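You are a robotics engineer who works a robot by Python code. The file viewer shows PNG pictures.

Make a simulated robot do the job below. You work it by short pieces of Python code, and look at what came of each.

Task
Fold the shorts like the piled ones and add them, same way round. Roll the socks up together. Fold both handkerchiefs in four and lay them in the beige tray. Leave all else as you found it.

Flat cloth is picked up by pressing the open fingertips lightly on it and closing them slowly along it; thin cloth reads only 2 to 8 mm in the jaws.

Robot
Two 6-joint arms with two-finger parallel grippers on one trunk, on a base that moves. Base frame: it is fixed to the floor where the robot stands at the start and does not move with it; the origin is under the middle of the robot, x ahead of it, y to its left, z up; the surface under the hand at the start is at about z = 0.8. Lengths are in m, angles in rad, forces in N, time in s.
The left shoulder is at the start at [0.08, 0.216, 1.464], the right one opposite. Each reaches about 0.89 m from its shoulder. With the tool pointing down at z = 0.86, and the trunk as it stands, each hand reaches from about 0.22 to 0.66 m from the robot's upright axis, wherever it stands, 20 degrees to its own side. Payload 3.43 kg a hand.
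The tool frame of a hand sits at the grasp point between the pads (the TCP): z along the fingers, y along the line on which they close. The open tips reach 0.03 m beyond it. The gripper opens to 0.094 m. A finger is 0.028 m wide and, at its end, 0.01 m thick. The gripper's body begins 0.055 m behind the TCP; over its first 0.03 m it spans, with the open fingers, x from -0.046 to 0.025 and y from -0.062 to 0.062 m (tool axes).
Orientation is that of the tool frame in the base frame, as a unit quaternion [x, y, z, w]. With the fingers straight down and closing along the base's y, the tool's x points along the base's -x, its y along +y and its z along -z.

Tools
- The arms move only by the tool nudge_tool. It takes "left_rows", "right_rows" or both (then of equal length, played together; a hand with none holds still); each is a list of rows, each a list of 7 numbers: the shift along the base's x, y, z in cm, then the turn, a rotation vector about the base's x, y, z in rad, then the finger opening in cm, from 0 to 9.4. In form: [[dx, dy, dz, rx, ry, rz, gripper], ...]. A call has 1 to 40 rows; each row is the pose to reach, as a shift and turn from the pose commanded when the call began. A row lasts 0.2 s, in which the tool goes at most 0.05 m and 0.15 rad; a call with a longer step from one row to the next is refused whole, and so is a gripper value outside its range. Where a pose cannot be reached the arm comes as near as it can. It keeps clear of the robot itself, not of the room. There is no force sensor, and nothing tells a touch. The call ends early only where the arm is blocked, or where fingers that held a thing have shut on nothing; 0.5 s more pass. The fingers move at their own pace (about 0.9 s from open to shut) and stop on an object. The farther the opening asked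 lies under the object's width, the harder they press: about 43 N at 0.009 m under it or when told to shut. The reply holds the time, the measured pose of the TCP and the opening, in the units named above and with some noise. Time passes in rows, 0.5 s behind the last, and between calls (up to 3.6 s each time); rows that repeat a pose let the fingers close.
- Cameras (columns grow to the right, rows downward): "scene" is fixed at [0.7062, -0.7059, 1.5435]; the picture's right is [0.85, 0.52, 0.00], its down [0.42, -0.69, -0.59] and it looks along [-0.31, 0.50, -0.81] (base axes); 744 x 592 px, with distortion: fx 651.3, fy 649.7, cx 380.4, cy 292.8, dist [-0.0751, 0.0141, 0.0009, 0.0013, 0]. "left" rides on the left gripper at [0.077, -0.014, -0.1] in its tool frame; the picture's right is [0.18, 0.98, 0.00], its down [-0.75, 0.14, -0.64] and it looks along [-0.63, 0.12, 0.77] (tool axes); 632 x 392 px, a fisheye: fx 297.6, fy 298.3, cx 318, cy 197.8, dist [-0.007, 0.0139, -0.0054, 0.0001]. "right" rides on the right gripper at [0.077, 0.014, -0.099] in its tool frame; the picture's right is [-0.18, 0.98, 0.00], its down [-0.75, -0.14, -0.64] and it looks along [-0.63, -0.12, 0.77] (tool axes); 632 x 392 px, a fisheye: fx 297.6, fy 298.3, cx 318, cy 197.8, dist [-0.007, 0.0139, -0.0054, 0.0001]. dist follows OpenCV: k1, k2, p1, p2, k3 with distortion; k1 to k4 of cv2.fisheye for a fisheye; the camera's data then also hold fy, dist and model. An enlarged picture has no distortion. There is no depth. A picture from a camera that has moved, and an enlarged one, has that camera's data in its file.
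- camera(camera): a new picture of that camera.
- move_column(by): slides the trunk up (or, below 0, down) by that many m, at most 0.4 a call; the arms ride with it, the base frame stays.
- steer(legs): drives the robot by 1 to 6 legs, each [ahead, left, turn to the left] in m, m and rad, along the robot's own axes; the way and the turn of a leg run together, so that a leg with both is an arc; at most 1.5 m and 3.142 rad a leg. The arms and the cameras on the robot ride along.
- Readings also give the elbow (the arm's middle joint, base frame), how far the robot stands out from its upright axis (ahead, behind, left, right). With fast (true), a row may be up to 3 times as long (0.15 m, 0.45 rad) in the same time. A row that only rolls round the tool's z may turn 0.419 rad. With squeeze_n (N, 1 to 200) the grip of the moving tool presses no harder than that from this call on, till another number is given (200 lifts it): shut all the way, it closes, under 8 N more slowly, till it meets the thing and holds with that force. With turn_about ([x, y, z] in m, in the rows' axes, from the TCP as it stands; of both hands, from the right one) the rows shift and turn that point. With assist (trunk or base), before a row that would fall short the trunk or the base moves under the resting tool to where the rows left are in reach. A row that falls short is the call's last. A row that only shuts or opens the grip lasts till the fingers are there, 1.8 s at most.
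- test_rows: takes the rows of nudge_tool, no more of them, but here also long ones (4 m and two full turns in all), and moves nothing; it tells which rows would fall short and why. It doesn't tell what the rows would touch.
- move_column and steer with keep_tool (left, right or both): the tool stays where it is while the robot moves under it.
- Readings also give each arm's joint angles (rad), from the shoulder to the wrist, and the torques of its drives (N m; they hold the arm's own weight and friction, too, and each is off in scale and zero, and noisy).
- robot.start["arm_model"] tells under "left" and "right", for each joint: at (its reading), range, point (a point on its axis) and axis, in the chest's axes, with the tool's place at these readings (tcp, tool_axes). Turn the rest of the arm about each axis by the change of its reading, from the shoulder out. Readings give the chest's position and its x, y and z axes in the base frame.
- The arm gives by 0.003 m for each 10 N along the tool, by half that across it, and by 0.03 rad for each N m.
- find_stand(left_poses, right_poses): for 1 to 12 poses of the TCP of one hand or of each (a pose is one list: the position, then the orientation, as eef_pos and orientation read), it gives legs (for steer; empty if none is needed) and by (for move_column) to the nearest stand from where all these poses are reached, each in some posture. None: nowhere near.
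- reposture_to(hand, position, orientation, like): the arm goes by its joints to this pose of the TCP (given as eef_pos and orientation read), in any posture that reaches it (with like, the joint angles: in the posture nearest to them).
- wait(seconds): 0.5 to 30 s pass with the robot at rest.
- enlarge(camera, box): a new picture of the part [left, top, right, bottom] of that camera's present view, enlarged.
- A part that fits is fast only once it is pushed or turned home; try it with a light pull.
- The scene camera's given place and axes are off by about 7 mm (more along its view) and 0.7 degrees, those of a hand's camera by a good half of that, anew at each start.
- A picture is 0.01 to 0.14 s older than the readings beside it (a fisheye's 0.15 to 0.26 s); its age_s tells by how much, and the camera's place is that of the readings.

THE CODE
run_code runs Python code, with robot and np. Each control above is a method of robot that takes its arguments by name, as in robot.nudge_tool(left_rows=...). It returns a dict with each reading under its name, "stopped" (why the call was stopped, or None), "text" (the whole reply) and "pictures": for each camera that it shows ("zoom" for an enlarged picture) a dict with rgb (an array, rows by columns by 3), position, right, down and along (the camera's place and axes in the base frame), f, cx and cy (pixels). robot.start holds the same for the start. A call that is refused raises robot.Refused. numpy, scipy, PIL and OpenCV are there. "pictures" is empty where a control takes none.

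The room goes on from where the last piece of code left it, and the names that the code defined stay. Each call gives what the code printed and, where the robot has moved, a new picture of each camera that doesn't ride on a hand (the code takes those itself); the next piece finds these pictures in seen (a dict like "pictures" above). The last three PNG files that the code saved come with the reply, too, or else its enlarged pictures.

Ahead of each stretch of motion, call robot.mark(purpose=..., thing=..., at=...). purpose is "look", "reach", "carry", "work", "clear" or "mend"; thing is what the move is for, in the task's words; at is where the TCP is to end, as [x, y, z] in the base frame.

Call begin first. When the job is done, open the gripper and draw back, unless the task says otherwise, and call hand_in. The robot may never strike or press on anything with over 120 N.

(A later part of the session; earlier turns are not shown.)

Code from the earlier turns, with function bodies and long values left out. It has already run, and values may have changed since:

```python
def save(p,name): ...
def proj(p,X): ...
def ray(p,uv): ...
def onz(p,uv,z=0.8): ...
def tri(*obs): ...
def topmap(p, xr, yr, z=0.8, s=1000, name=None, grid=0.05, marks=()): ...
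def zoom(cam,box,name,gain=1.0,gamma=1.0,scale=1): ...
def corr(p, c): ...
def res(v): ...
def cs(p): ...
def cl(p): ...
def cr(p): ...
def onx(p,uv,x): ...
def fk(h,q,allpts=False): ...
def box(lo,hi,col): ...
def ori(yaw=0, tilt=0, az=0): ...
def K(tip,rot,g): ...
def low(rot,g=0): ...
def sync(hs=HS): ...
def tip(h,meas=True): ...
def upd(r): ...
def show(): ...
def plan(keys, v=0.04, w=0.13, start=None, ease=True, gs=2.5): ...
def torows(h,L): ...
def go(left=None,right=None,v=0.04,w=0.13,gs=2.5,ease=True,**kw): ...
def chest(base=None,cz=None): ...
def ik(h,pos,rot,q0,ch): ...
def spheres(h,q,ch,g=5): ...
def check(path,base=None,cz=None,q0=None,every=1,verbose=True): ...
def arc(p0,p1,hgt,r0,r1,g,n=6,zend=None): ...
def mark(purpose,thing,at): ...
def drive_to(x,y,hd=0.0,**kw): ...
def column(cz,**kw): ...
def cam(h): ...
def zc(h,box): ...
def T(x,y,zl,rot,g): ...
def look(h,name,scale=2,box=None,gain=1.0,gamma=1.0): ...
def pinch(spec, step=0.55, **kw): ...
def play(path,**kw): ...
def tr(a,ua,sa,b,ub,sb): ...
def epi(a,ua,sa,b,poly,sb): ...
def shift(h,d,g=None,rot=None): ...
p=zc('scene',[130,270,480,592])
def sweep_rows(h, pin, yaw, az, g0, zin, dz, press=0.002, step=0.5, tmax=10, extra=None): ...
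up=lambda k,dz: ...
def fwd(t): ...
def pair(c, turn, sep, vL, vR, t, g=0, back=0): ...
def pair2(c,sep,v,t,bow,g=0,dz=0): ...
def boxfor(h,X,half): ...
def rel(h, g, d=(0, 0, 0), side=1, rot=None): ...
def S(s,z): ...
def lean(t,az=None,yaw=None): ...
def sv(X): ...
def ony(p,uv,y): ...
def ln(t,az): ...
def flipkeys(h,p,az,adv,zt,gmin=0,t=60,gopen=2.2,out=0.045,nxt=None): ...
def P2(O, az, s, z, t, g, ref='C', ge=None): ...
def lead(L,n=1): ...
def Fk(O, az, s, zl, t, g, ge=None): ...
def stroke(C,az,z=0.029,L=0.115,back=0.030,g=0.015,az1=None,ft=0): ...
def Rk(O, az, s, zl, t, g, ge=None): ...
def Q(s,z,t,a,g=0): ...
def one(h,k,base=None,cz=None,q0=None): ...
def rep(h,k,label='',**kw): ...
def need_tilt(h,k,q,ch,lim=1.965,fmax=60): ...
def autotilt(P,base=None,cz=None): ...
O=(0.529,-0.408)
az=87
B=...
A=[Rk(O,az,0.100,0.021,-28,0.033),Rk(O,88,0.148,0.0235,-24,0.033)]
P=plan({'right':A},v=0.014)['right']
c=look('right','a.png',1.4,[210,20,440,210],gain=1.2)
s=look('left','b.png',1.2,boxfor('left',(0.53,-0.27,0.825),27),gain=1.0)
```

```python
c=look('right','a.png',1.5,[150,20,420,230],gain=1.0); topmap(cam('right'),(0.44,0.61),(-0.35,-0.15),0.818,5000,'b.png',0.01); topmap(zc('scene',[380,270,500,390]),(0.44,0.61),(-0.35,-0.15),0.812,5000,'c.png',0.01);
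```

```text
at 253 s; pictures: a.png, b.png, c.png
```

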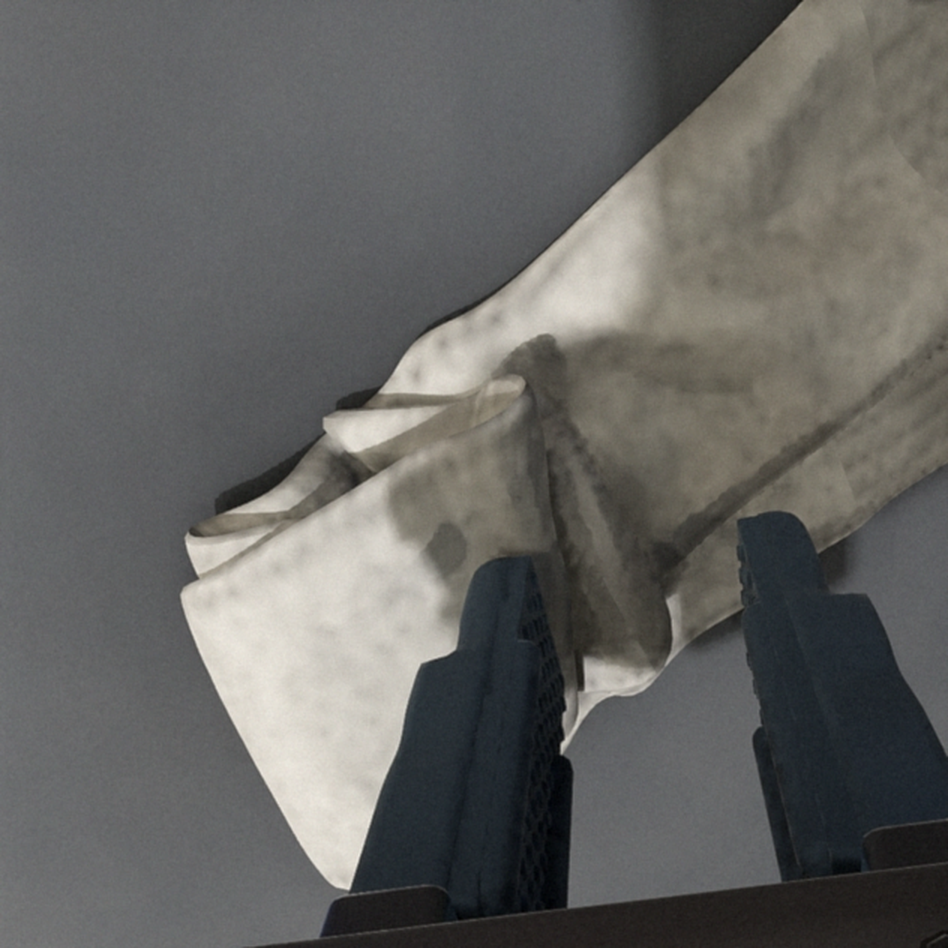

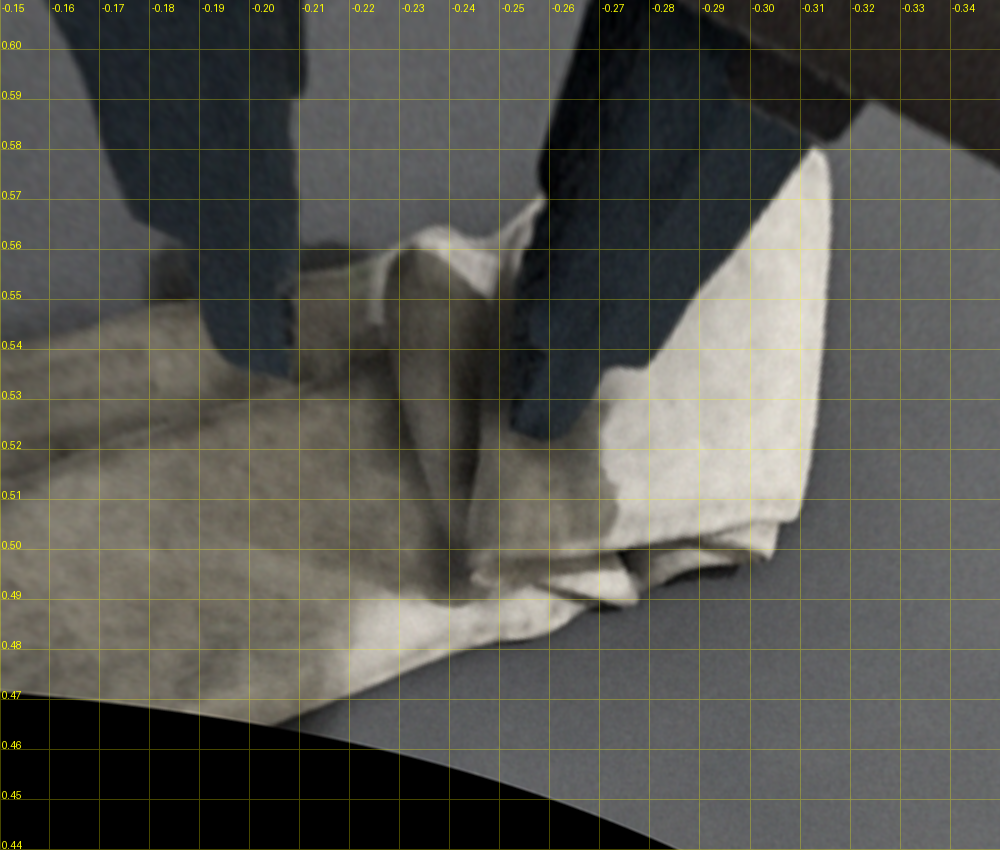

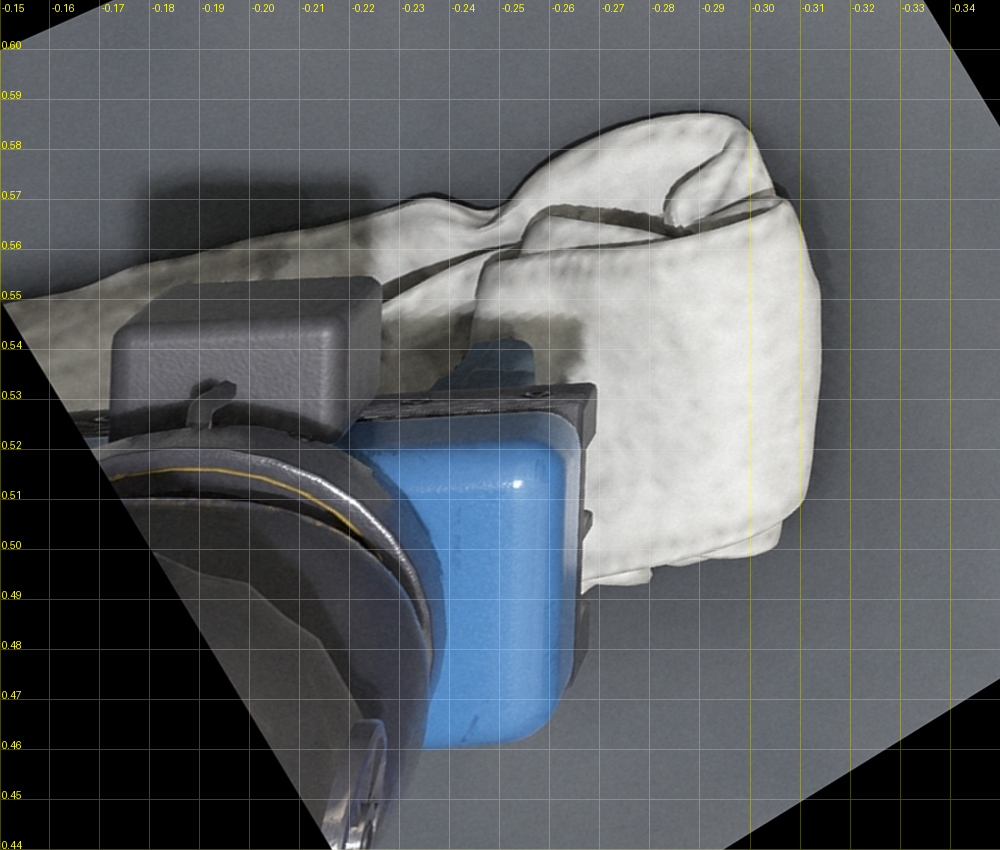

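```python
A=[Rk(O,88,0.146,0.0235,-35,0.018),Rk(O,88,0.145,0.0235,-35,0.004),P2(O,88,0.146,0.021,-14,0.004),P2(O,88,0.146,0.0158,0,0.004),P2(O,88,0.115,0.015,0,0.004)]
P=plan({'right':A},v=0.01,w=0.13,gs=0.9)['right']
mark('work','socks',A[-1][0])
print(play({'right':P})); show()
c=look('right','a.png',1.5,[190,20,460,230],gain=1.0); topmap(cam('right'),(0.44,0.61),(-0.37,-0.17),0.818,5000,'b.png',0.01); a=look('scene','c.png',1.2,[385,290,490,390],gain=1.1)
```

```text
True
left tip [0.5403 0.2496 0.9801] err mm [-0.3  0.2  0.4] rot 0.002 open 0.0493 q [0.154, 0.14, 0.0, 2.185, 0.066, -1.925, -0.813] tau [-0.7, 10.43, 1.24, 7.88, 0.07, 0.47, 0.13]
right tip [ 0.5322 -0.2929  0.8158] err mm [-0.8  0.2  0.8] rot 0.002 open 0.0043 q [0.136, 0.222, 0.0, 1.58, -0.002, -1.803, -0.11] tau [0.47, 10.16, -0.12, 4.43, -0.17, 0.19, -0.19]
t 255.7 base [0.0251, -0.0117, -0.008] chest [0.0261, -0.014, 1.3601]
at 256 s; pictures: scene, a.png, b.png, c.png
```

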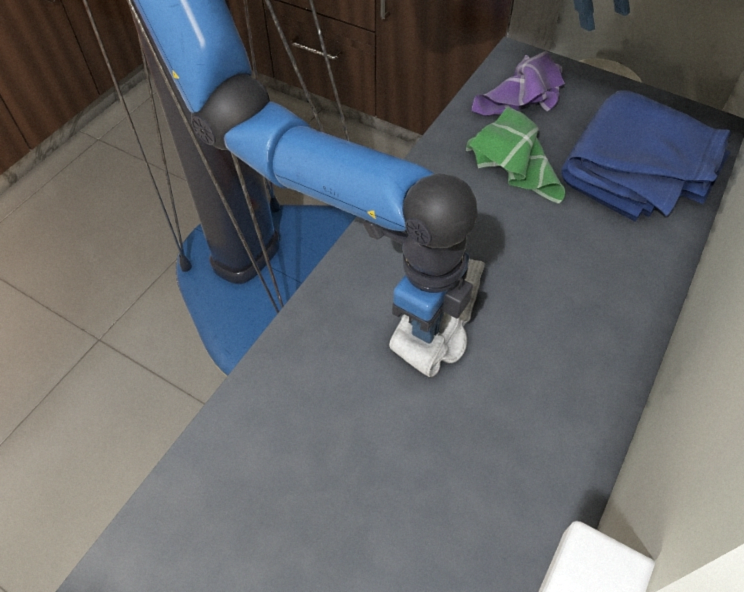

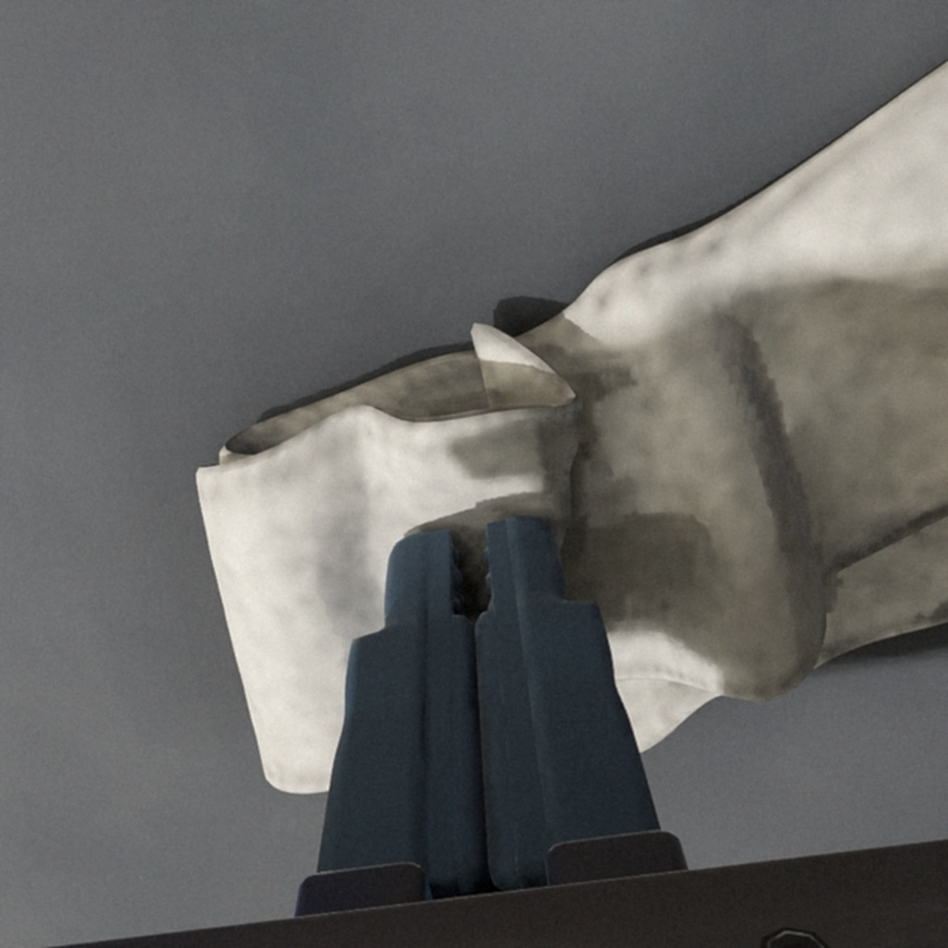

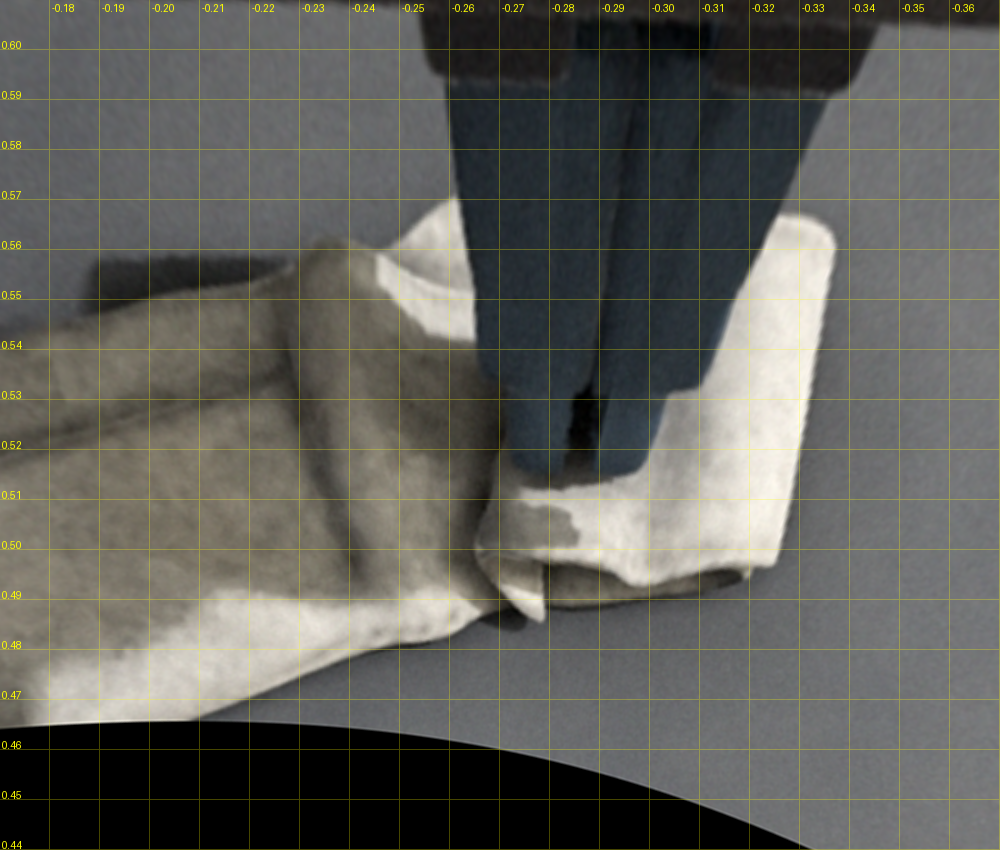

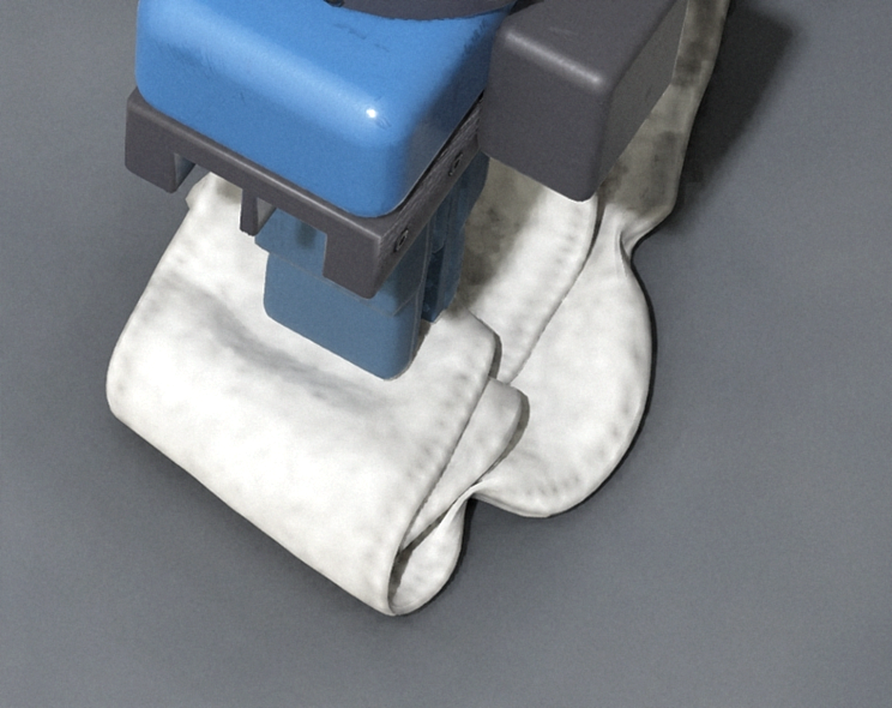

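```python
B=[Fk(O,88,0.117,0.0152,t,g) for t,g in [(8,0.007),(15,0.013),(17,0.020),(10,0.026),(2,0.026)]]
A=[Rk(O,88,0.104,0.0165,-2,0.026),Rk(O,89,0.122,0.019,-14,0.026),Rk(O,90,0.150,0.023,-22,0.026),Rk(O,91,0.180,0.025,-20,0.026)]
P=lead(B)+plan({'right':A},v=0.014,start={'right':B[-1]})['right']
mark('work','socks',A[-1][0])
print(play({'right':P})); show()
c=look('right','a.png',1.5,[150,20,420,230],gain=1.0); topmap(cam('right'),(0.44,0.61),(-0.32,-0.12),0.818,5000,'b.png',0.01); a=look('scene','c.png',1.2,[385,270,495,375],gain=1.1)
```

```text
True
left tip [0.5404 0.2495 0.9801] err mm [-0.2  0.1  0.4] rot 0.002 open 0.0493 q [0.154, 0.14, 0.0, 2.185, 0.066, -1.925, -0.813] tau [-1.12, 10.62, 1.1, 7.82, 0.08, 0.53, 0.09]
right tip [ 0.5243 -0.2154  0.8331] err mm [-1.3  0.4  0.2] rot 0.002 open 0.0264 q [0.145, 0.202, 0.0, 1.614, 0.358, -1.859, -0.075] tau [0.43, 10.56, -0.07, 4.27, 0.53, 0.01, -0.19]
t 258.7 base [0.0251, -0.0117, -0.008] chest [0.0261, -0.0141, 1.3601]
at 259 s; pictures: scene, a.png, b.png, c.png
```

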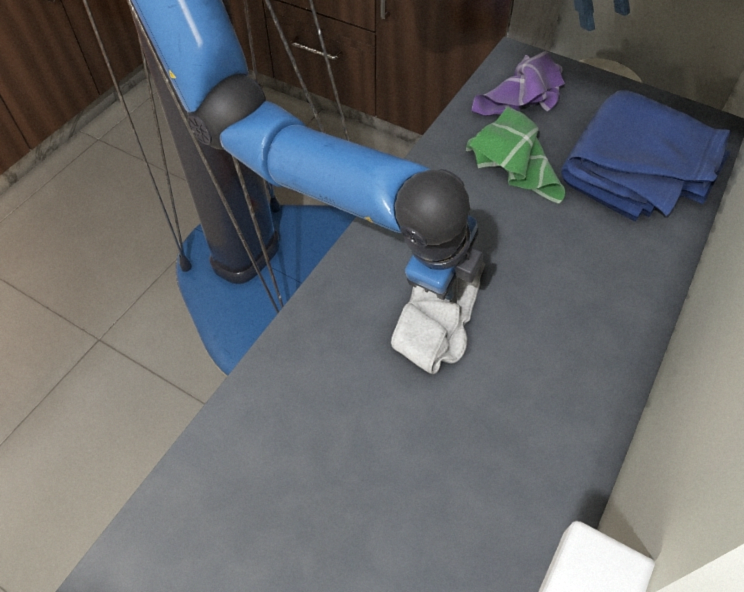

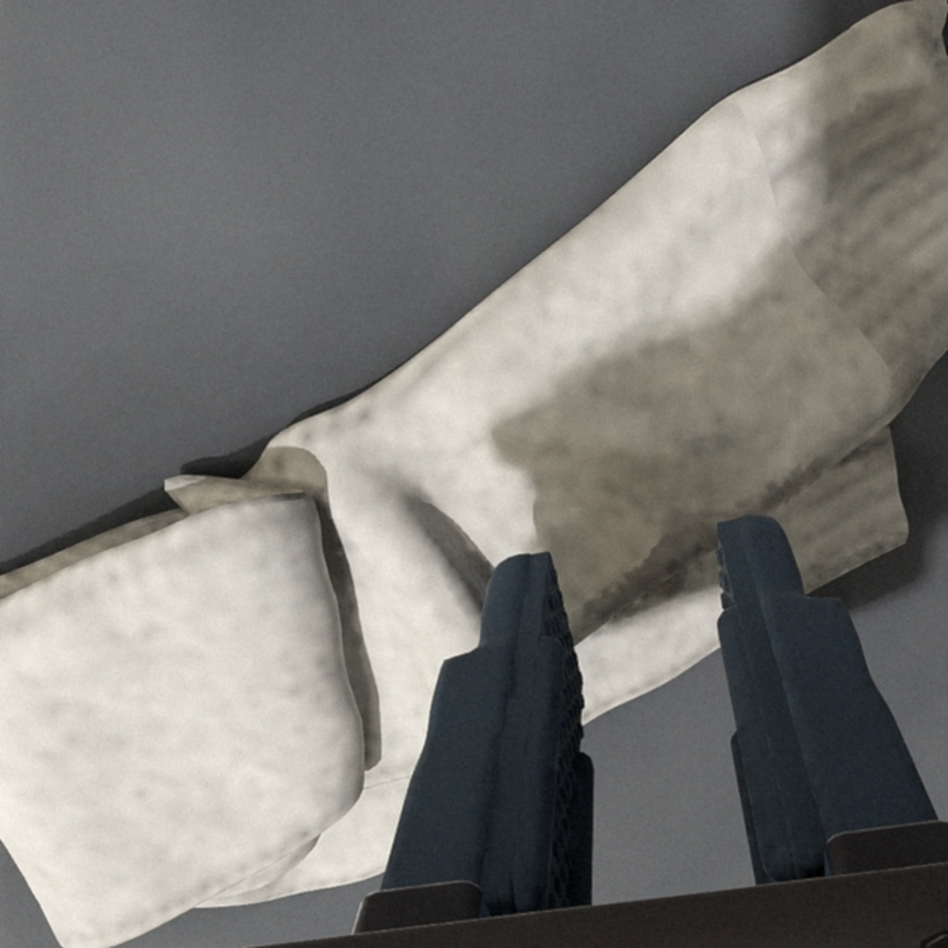

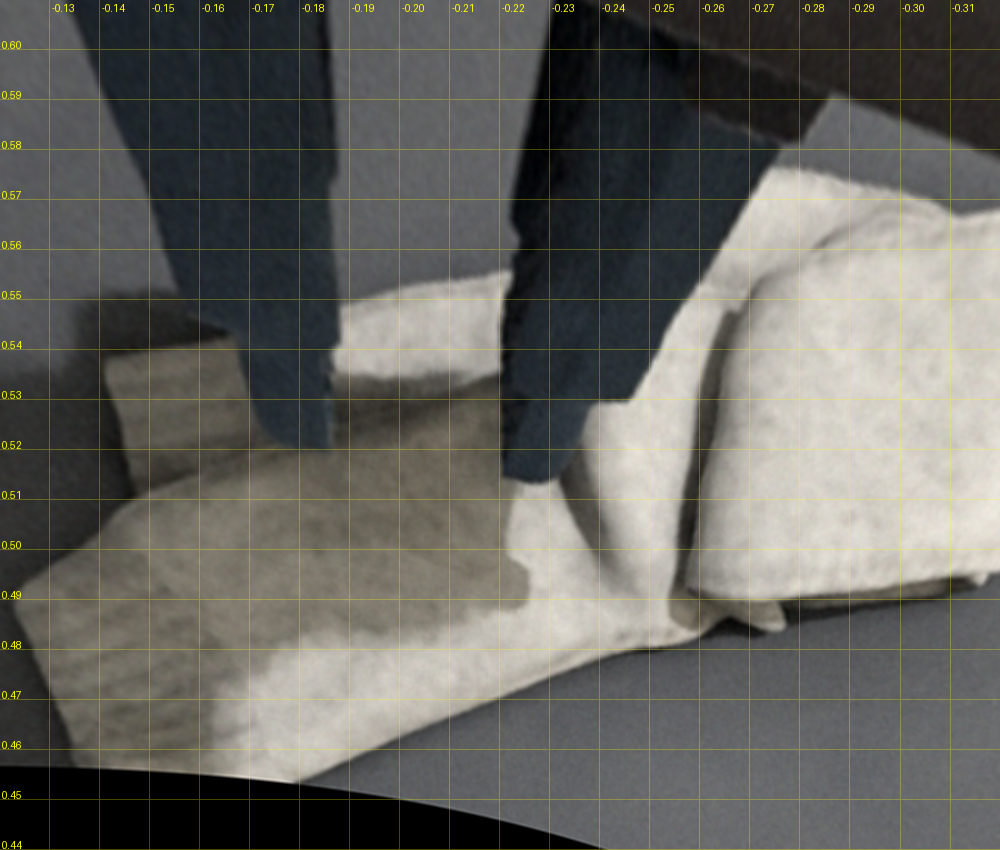

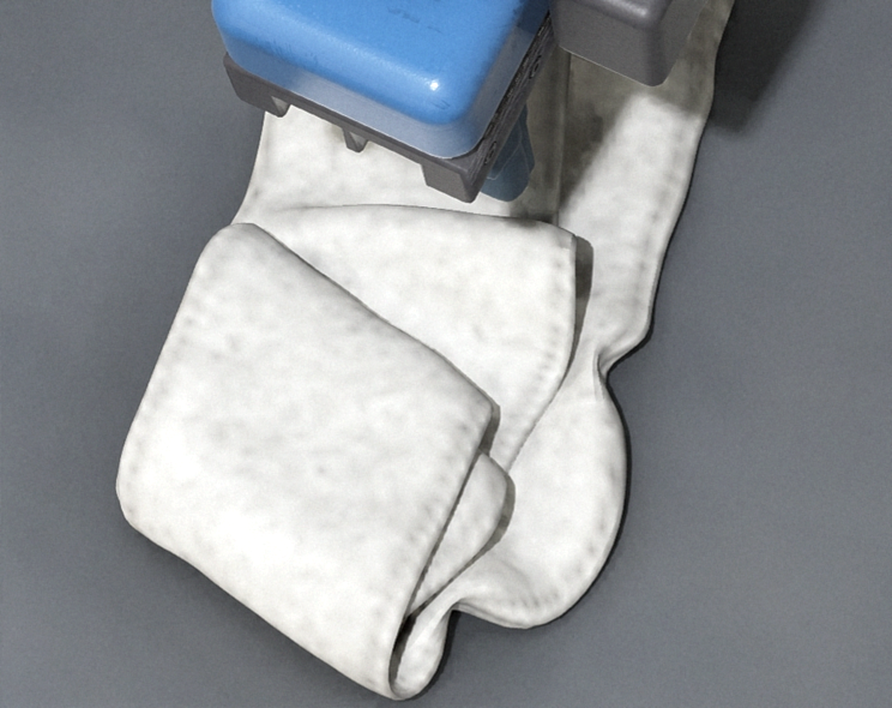

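```python
s=zc('scene',[390,215,510,335])
for n,X in [('u',(0.473,-0.123,0.803))]: print(proj(s,np.array(X)))
topmap(s,(0.42,0.58),(-0.28,-0.08),0.803,5000,'a.png',0.01)
L=sweep_rows('right',(0.478,-0.150),20,290,3.8,0.8029,0.0026,tmax=6)
A=[K((0.495,-0.17,0.845),fwd(4)*ln(-4,102),3.4),up(L[0],0.018),L[0]]
P=autotilt(plan({'right':A},v=[0.04,0.035,0.02])); check(P,every=3)
mark('reach','socks',L[0][0])
ok=play(P); c=look('right','b.png',1.4,[230,30,460,210]); show()
```

```text
[341.2136 123.4188]
right tilt [0. 0. 0. 0. 0. 0.]
 0 | r [ 0.11  0.19  1.66  0.30 -1.87 -0.08] e0.000 wall0.243 sill0.30 tab0.102 | gap 0.340
 3 | r [-0.23  0.08  1.82 -0.01 -1.86 -0.07] e0.000 wall0.289 sill0.42 tab0.110 | gap 0.295
 5 | r [-0.30  0.07  1.72 -0.06 -1.79 -0.07] e0.000 wall0.295 sill0.45 tab0.076 | gap 0.272
left tip [0.5402 0.2494 0.9803] err mm [-0.4 -0.   0.6] rot 0.002 open 0.0493 q [0.154, 0.14, 0.0, 2.185, 0.066, -1.925, -0.813] tau [-0.91, 9.8, 1.02, 7.7, 0.08, 0.6, 0.1]
right tip [ 0.4708 -0.1322  0.8017] err mm [-0.7 -0.   1.9] rot 0.005 open 0.0364 q [-0.307, 0.066, 0.0, 1.73, -0.063, -1.794, -0.07] tau [0.69, 6.09, -0.07, 3.77, -0.13, -0.39, -0.17]
t 260.1 base [0.0251, -0.0117, -0.008] chest [0.0259, -0.0142, 1.3602]
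at 260 s; pictures: scene, a.png, b.png
```

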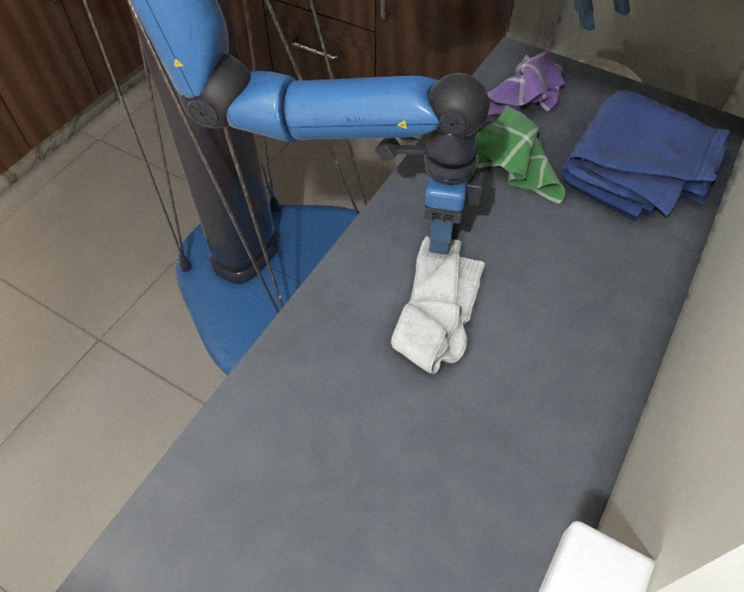

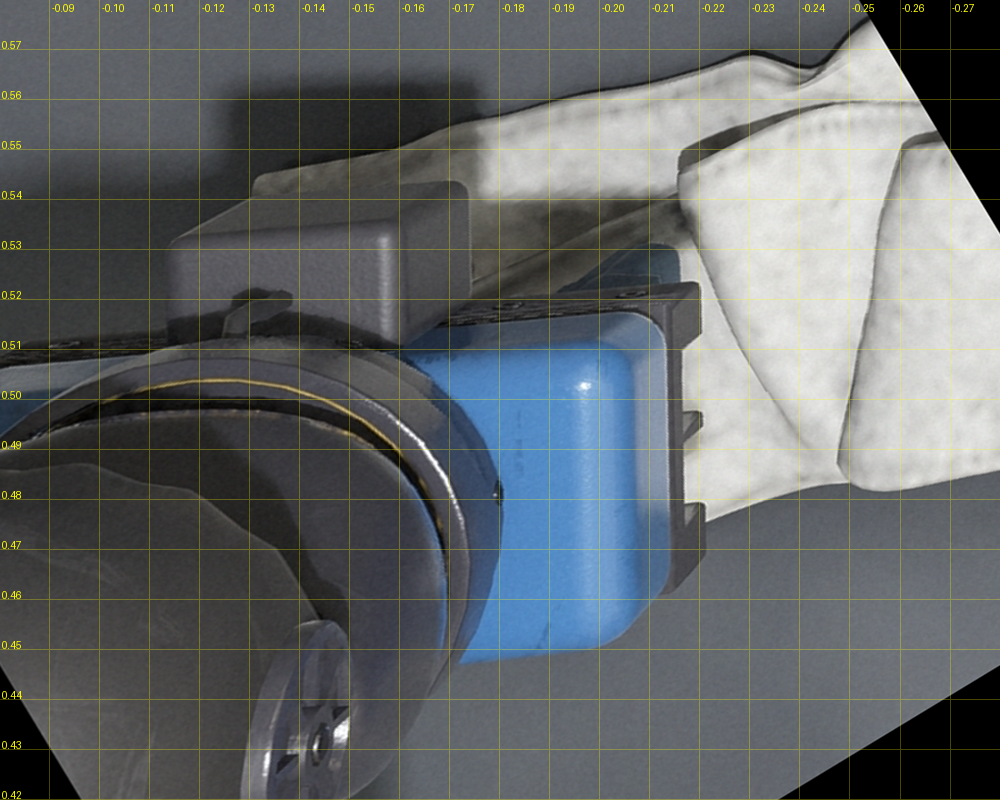

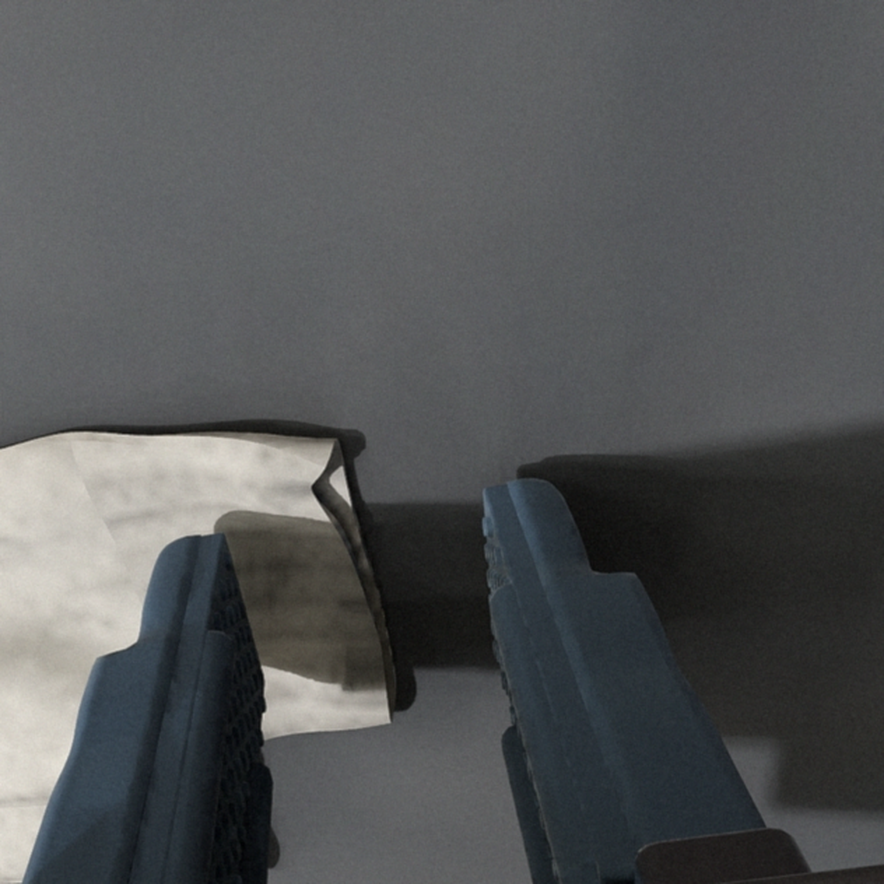

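```python
show()
import inspect
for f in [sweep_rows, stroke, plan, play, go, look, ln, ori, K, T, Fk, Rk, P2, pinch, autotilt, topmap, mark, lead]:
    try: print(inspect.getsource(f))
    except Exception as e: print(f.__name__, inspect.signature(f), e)
look('right','a.png')
look('scene','b.png')
```

```text
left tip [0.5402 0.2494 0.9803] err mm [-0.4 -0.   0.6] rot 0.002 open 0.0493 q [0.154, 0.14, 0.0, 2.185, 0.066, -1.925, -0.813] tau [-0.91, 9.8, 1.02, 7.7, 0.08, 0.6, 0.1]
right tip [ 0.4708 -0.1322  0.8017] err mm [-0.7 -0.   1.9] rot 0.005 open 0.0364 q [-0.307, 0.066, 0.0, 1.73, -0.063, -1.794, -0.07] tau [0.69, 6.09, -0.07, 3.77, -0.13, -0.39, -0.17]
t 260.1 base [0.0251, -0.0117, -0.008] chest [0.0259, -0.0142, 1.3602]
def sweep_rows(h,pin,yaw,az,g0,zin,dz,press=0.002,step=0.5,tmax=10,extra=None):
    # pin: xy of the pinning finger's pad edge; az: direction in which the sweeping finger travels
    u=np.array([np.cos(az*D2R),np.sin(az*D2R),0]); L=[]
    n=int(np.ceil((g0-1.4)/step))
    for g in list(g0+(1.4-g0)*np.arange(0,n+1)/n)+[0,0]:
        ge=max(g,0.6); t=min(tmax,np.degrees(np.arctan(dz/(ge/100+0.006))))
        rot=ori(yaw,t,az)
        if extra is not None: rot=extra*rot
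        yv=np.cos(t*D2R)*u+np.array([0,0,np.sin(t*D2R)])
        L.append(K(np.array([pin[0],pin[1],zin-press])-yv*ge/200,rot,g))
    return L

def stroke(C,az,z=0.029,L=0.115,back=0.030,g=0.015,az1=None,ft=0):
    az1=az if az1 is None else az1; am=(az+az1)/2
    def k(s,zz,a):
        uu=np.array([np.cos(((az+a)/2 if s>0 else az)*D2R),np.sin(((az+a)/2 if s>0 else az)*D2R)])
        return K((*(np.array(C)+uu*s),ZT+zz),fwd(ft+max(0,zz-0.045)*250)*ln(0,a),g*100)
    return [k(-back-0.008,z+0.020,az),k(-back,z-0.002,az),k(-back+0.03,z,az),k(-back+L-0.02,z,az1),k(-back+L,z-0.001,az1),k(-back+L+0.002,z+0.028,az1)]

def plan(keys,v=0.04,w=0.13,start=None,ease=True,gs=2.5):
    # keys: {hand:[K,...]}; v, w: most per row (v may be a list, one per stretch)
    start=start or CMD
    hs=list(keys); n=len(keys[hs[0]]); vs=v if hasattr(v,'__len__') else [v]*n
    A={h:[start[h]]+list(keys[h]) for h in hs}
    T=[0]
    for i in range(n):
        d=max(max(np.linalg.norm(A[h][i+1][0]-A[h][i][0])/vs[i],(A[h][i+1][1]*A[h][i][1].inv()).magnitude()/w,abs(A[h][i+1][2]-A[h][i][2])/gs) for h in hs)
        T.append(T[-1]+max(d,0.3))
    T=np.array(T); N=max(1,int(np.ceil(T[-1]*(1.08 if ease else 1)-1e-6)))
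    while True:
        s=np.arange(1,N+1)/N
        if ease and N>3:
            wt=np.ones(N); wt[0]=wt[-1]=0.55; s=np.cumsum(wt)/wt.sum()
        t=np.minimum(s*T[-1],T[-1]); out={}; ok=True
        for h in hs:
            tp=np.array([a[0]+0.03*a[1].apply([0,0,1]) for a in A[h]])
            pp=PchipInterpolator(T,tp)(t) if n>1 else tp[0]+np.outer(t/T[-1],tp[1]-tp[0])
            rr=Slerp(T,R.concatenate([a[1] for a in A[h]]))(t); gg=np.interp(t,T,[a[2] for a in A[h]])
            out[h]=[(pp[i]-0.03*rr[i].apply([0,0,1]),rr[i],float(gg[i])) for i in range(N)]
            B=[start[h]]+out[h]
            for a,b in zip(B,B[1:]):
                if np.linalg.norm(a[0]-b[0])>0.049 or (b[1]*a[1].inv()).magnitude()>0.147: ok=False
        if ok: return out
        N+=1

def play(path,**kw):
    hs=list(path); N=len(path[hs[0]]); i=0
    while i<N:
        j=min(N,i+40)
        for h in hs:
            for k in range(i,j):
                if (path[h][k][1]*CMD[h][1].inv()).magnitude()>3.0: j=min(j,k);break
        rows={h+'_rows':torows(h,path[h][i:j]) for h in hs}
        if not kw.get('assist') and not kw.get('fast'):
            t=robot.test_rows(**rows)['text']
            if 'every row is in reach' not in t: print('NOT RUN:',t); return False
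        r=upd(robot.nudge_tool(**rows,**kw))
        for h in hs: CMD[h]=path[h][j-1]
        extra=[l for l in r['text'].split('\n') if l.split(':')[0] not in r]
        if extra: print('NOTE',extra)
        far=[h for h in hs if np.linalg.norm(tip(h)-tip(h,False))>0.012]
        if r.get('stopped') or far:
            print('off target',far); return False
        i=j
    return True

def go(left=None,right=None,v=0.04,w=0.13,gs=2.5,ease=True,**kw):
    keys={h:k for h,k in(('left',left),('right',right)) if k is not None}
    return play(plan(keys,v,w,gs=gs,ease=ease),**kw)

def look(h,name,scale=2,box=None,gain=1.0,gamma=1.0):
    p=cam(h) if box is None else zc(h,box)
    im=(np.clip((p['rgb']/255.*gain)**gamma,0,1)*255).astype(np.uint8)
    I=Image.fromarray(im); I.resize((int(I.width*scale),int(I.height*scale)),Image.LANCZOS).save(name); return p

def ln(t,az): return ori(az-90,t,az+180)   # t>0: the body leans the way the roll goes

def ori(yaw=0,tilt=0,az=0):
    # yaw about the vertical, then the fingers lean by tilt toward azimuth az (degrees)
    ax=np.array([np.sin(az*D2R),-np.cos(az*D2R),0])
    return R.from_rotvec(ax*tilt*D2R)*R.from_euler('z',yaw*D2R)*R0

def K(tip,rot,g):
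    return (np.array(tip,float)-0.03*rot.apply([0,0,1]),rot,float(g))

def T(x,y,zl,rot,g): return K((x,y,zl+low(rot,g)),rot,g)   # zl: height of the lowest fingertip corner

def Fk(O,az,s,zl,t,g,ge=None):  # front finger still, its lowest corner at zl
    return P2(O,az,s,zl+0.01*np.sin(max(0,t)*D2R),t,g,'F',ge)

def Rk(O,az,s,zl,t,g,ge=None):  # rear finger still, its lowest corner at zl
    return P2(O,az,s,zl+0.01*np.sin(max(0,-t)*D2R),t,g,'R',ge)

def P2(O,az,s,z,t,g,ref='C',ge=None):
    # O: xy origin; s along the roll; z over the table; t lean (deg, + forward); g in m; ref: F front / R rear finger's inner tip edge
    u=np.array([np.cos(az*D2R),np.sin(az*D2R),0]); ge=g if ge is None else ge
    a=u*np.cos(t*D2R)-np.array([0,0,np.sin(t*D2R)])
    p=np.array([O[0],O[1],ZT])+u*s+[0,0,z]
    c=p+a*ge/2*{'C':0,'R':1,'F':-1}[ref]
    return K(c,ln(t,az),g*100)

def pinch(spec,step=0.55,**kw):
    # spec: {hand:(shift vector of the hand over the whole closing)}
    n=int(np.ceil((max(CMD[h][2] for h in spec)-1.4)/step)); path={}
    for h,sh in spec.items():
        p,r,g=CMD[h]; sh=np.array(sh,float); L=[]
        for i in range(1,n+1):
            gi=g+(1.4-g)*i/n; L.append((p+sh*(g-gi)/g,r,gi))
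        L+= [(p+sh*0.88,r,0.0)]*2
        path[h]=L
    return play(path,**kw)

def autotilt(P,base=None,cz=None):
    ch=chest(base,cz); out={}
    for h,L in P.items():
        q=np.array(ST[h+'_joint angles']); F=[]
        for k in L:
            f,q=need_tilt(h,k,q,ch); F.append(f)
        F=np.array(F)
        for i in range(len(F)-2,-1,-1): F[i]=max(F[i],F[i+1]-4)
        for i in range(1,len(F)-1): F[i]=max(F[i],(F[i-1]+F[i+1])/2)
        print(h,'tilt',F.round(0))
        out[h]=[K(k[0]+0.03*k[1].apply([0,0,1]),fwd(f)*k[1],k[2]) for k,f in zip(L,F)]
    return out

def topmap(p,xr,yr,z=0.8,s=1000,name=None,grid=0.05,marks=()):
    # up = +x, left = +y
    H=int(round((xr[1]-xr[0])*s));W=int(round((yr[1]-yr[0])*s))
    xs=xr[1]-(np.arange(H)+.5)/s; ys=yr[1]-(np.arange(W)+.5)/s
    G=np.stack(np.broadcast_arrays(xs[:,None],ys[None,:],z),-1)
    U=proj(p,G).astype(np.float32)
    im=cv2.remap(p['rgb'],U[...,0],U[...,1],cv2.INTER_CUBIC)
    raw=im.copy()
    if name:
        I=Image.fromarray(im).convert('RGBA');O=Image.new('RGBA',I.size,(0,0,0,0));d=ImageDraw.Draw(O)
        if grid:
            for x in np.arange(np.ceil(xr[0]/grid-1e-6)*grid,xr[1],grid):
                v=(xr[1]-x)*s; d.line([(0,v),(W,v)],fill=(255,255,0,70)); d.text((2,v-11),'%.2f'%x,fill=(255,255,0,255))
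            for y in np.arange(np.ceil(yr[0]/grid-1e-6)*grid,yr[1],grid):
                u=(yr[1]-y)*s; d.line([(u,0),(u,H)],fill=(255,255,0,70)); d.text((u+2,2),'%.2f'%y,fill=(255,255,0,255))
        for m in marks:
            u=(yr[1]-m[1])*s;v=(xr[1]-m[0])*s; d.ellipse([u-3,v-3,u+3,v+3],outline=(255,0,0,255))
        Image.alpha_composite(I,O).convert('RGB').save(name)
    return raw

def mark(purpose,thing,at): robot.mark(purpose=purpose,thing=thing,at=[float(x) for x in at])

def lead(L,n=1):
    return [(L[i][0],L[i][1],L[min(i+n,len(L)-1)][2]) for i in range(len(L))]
at 260 s; pictures: a.png, b.png
```

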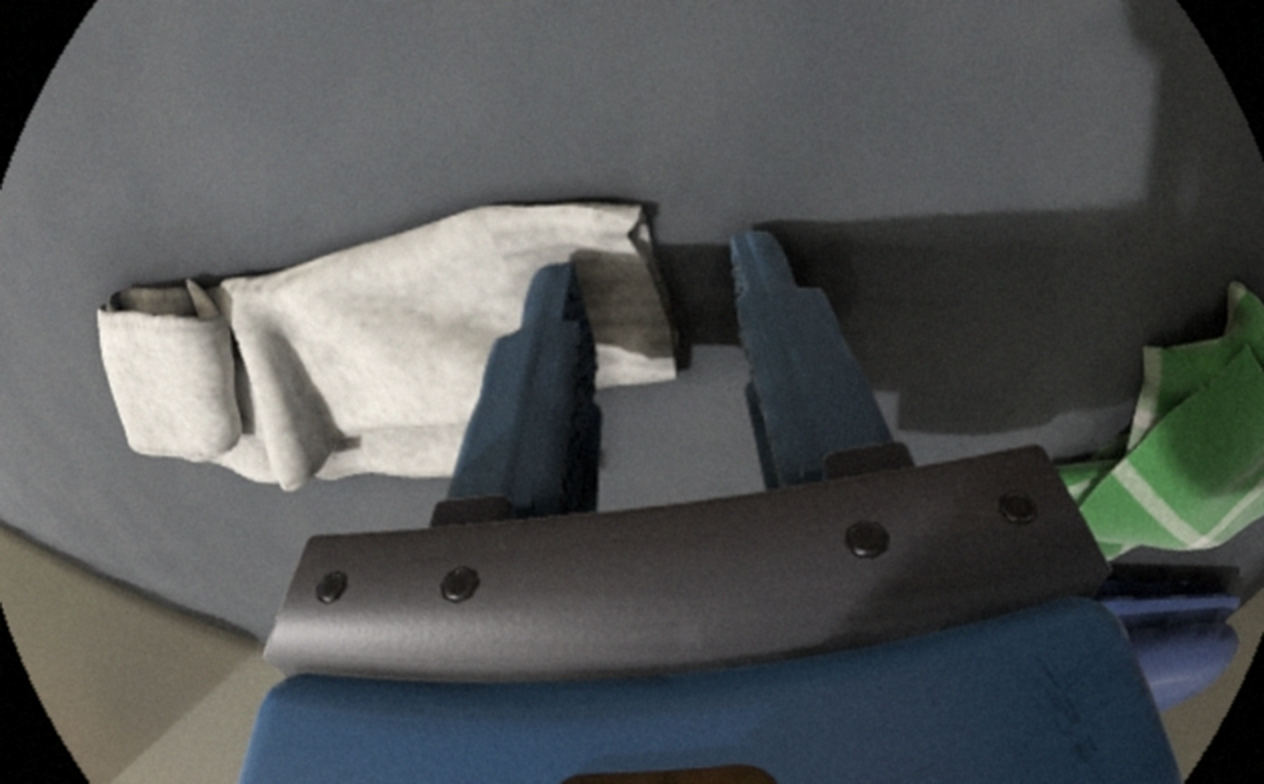

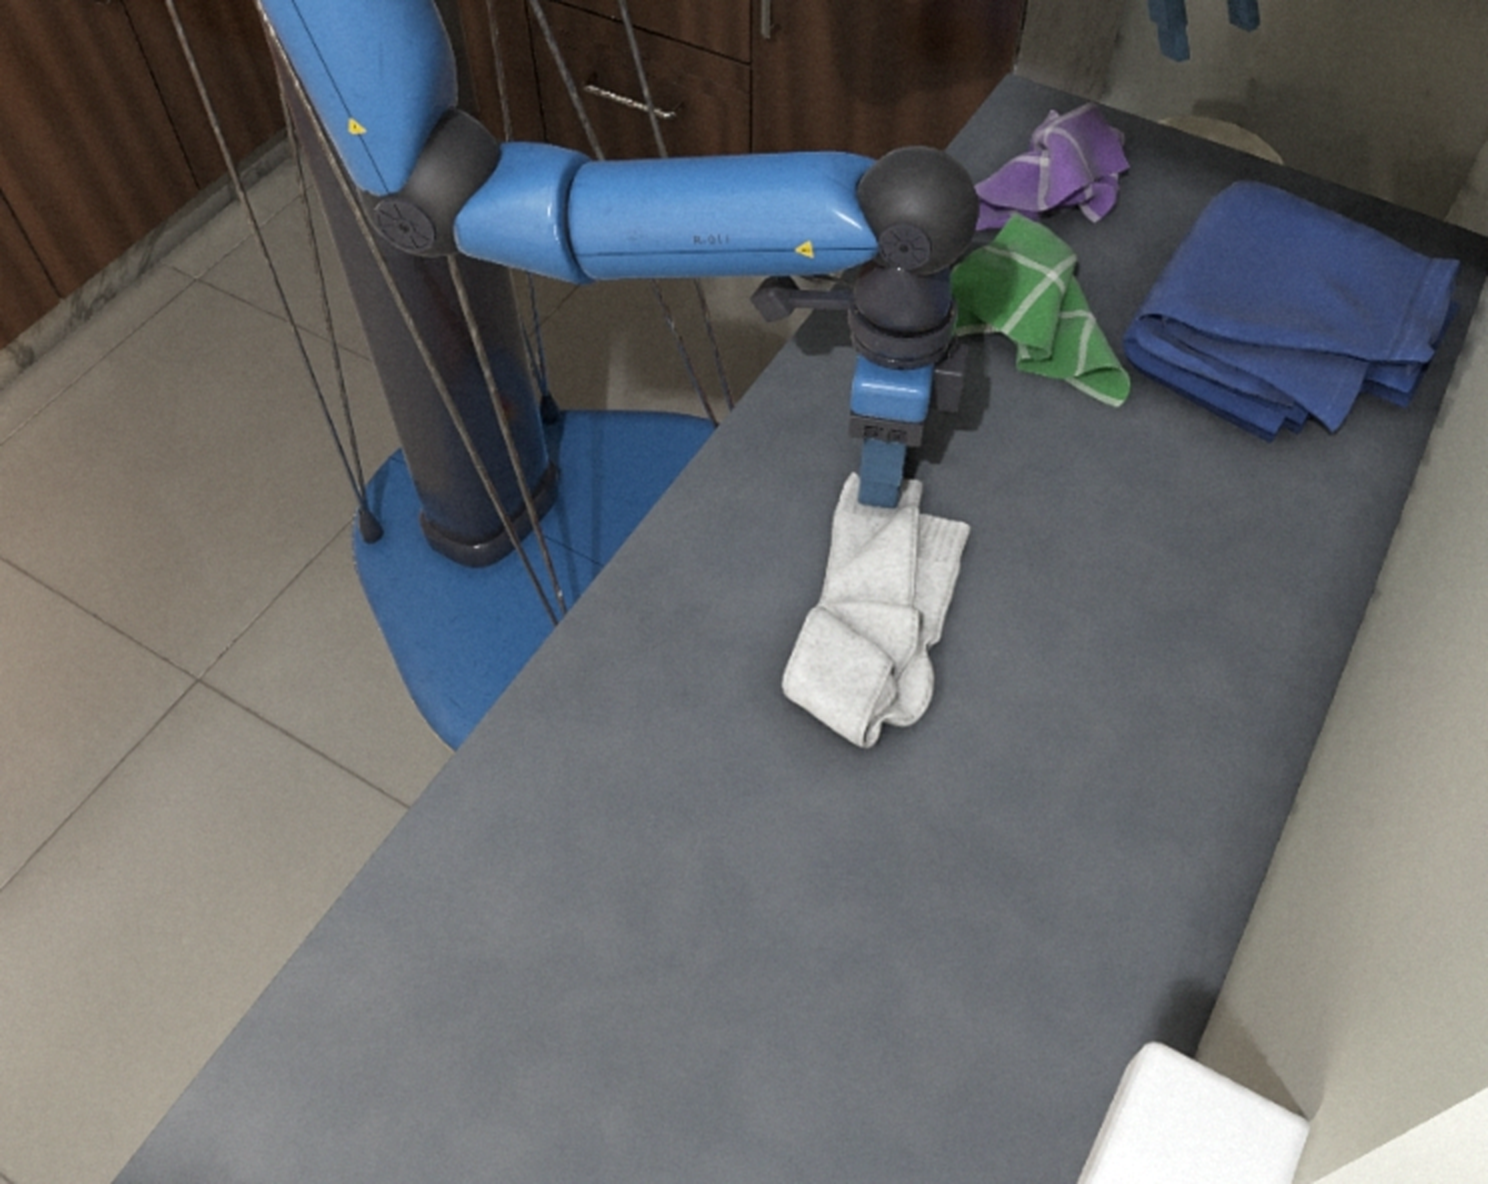

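```python
L=sweep_rows('right',(0.478,-0.150),20,290,3.8,0.8029,0.0026,tmax=6)
print([(np.round(k[0]+0.03*k[1].apply([0,0,1]),4).tolist(),round(k[2],2)) for k in L])
mark('reach','socks',L[-1][0])
play({'right':L[1:]})
show()
look('right','a.png',scale=1.6,box=[150,60,430,260])
p=look('scene','b.png',scale=1.3,box=boxfor('scene',(0.51,-0.22,0.81),0.14))
topmap(p,(0.42,0.62),(-0.36,-0.08),z=0.806,s=3500,name='c.png',grid=0.02)
```

```text
[([0.4715, -0.1322, 0.7998], 3.8), ([0.4723, -0.1344, 0.7998], 3.32), ([0.4732, -0.1367, 0.7998], 2.84), ([0.474, -0.139, 0.7999], 2.36), ([0.4748, -0.1412, 0.7999], 1.88), ([0.4756, -0.1435, 0.8002], 1.4), ([0.477, -0.1472, 0.8006], 0.0), ([0.477, -0.1472, 0.8006], 0.0)]
left tip [0.5399 0.25   0.9802] err mm [-0.6  0.6  0.5] rot 0.002 open 0.0493 q [0.154, 0.14, 0.0, 2.185, 0.066, -1.925, -0.813] tau [-0.84, 10.71, 1.17, 7.65, 0.06, 0.46, 0.13]
right tip [ 0.4762 -0.1456  0.8025] err mm [-0.8  1.6  1.9] rot 0.005 open 0.0025 q [-0.297, 0.07, 0.0, 1.726, -0.108, -1.791, -0.089] tau [0.93, 7.08, -0.1, 4.01, -0.71, 0.05, -0.14]
t 261.8 base [0.0251, -0.0117, -0.008] chest [0.0255, -0.0134, 1.3601]
Traceback (most recent call last):
  File "code130", line 7, in <module>
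    p=look('scene','b.png',scale=1.3,box=boxfor('scene',(0.51,-0.22,0.81),0.14))
  File "code16", line 8, in look
    p=cam(h) if box is None else zc(h,box)
                                 ~~^^^^^^^
  File "code14", line 15, in zc
    return corr(robot.enlarge(camera=h,box=box)['pictures']['zoom'],CAL[h])
                ~~~~~~~~~~~~~^^^^^^^^^^^^^^^^^^
Refused: the box must be [left, top, right, bottom]
at 262 s; pictures: scene, a.png
```

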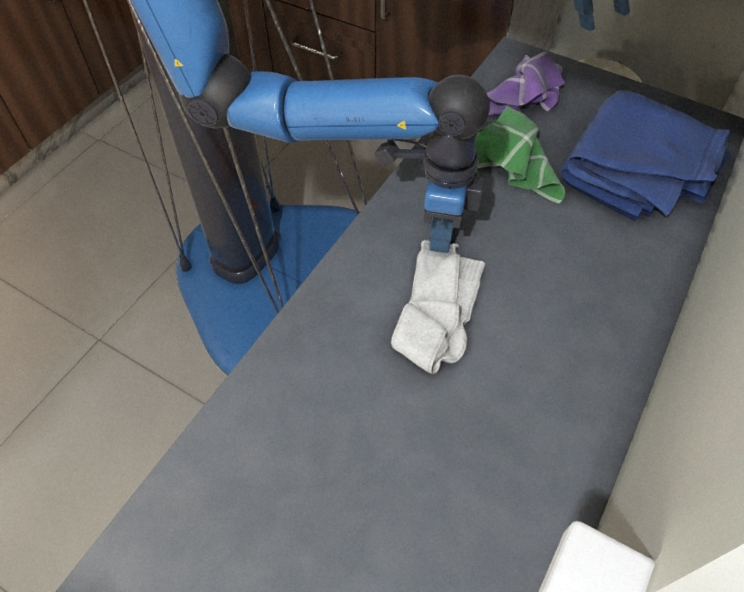

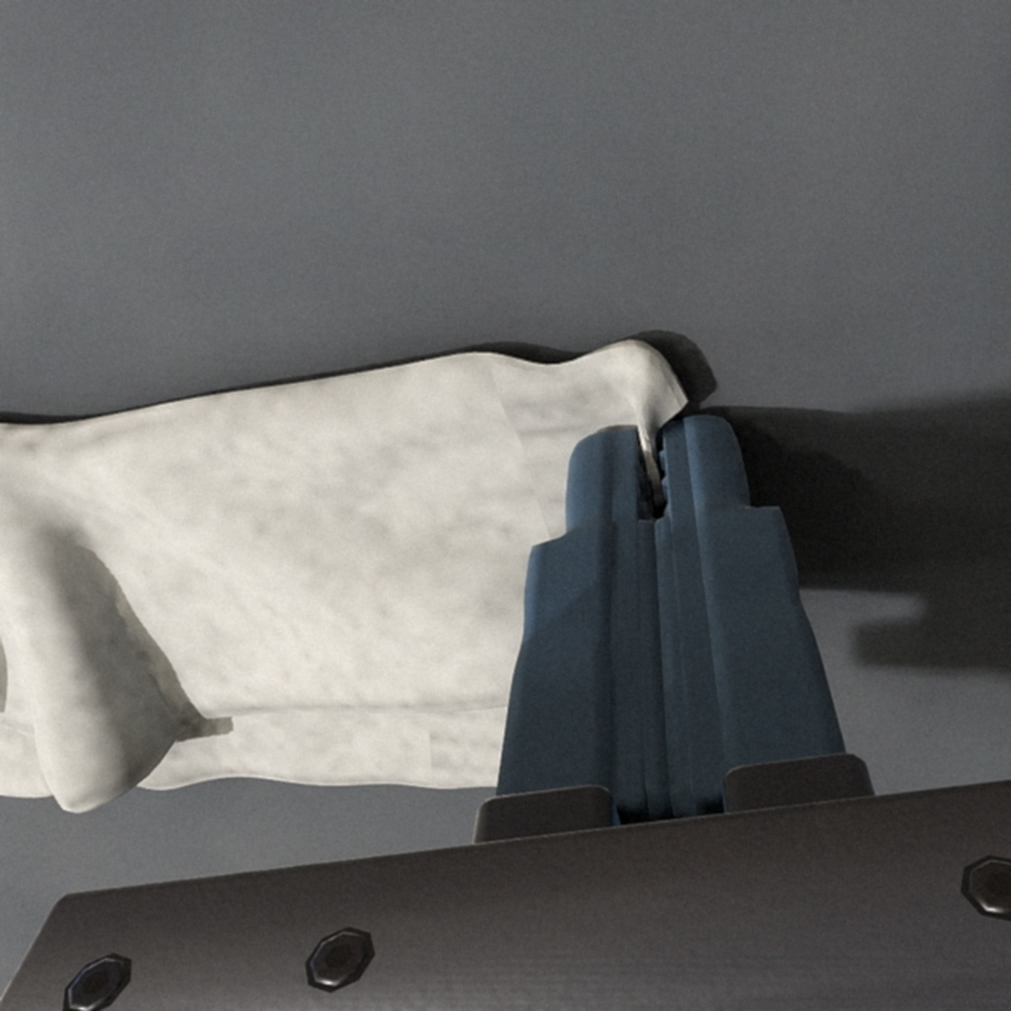

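```python
p=look('scene','b.png',scale=1.3,box=[365,220,525,380])
topmap(p,(0.42,0.62),(-0.36,-0.08),z=0.806,s=3500,name='c.png',grid=0.02)
p=cam('right');topmap(p,(0.42,0.62),(-0.36,-0.08),z=0.806,s=3500,name='a.png',grid=0.02)
```

```text
at 262 s; pictures: b.png, c.png, a.png
```

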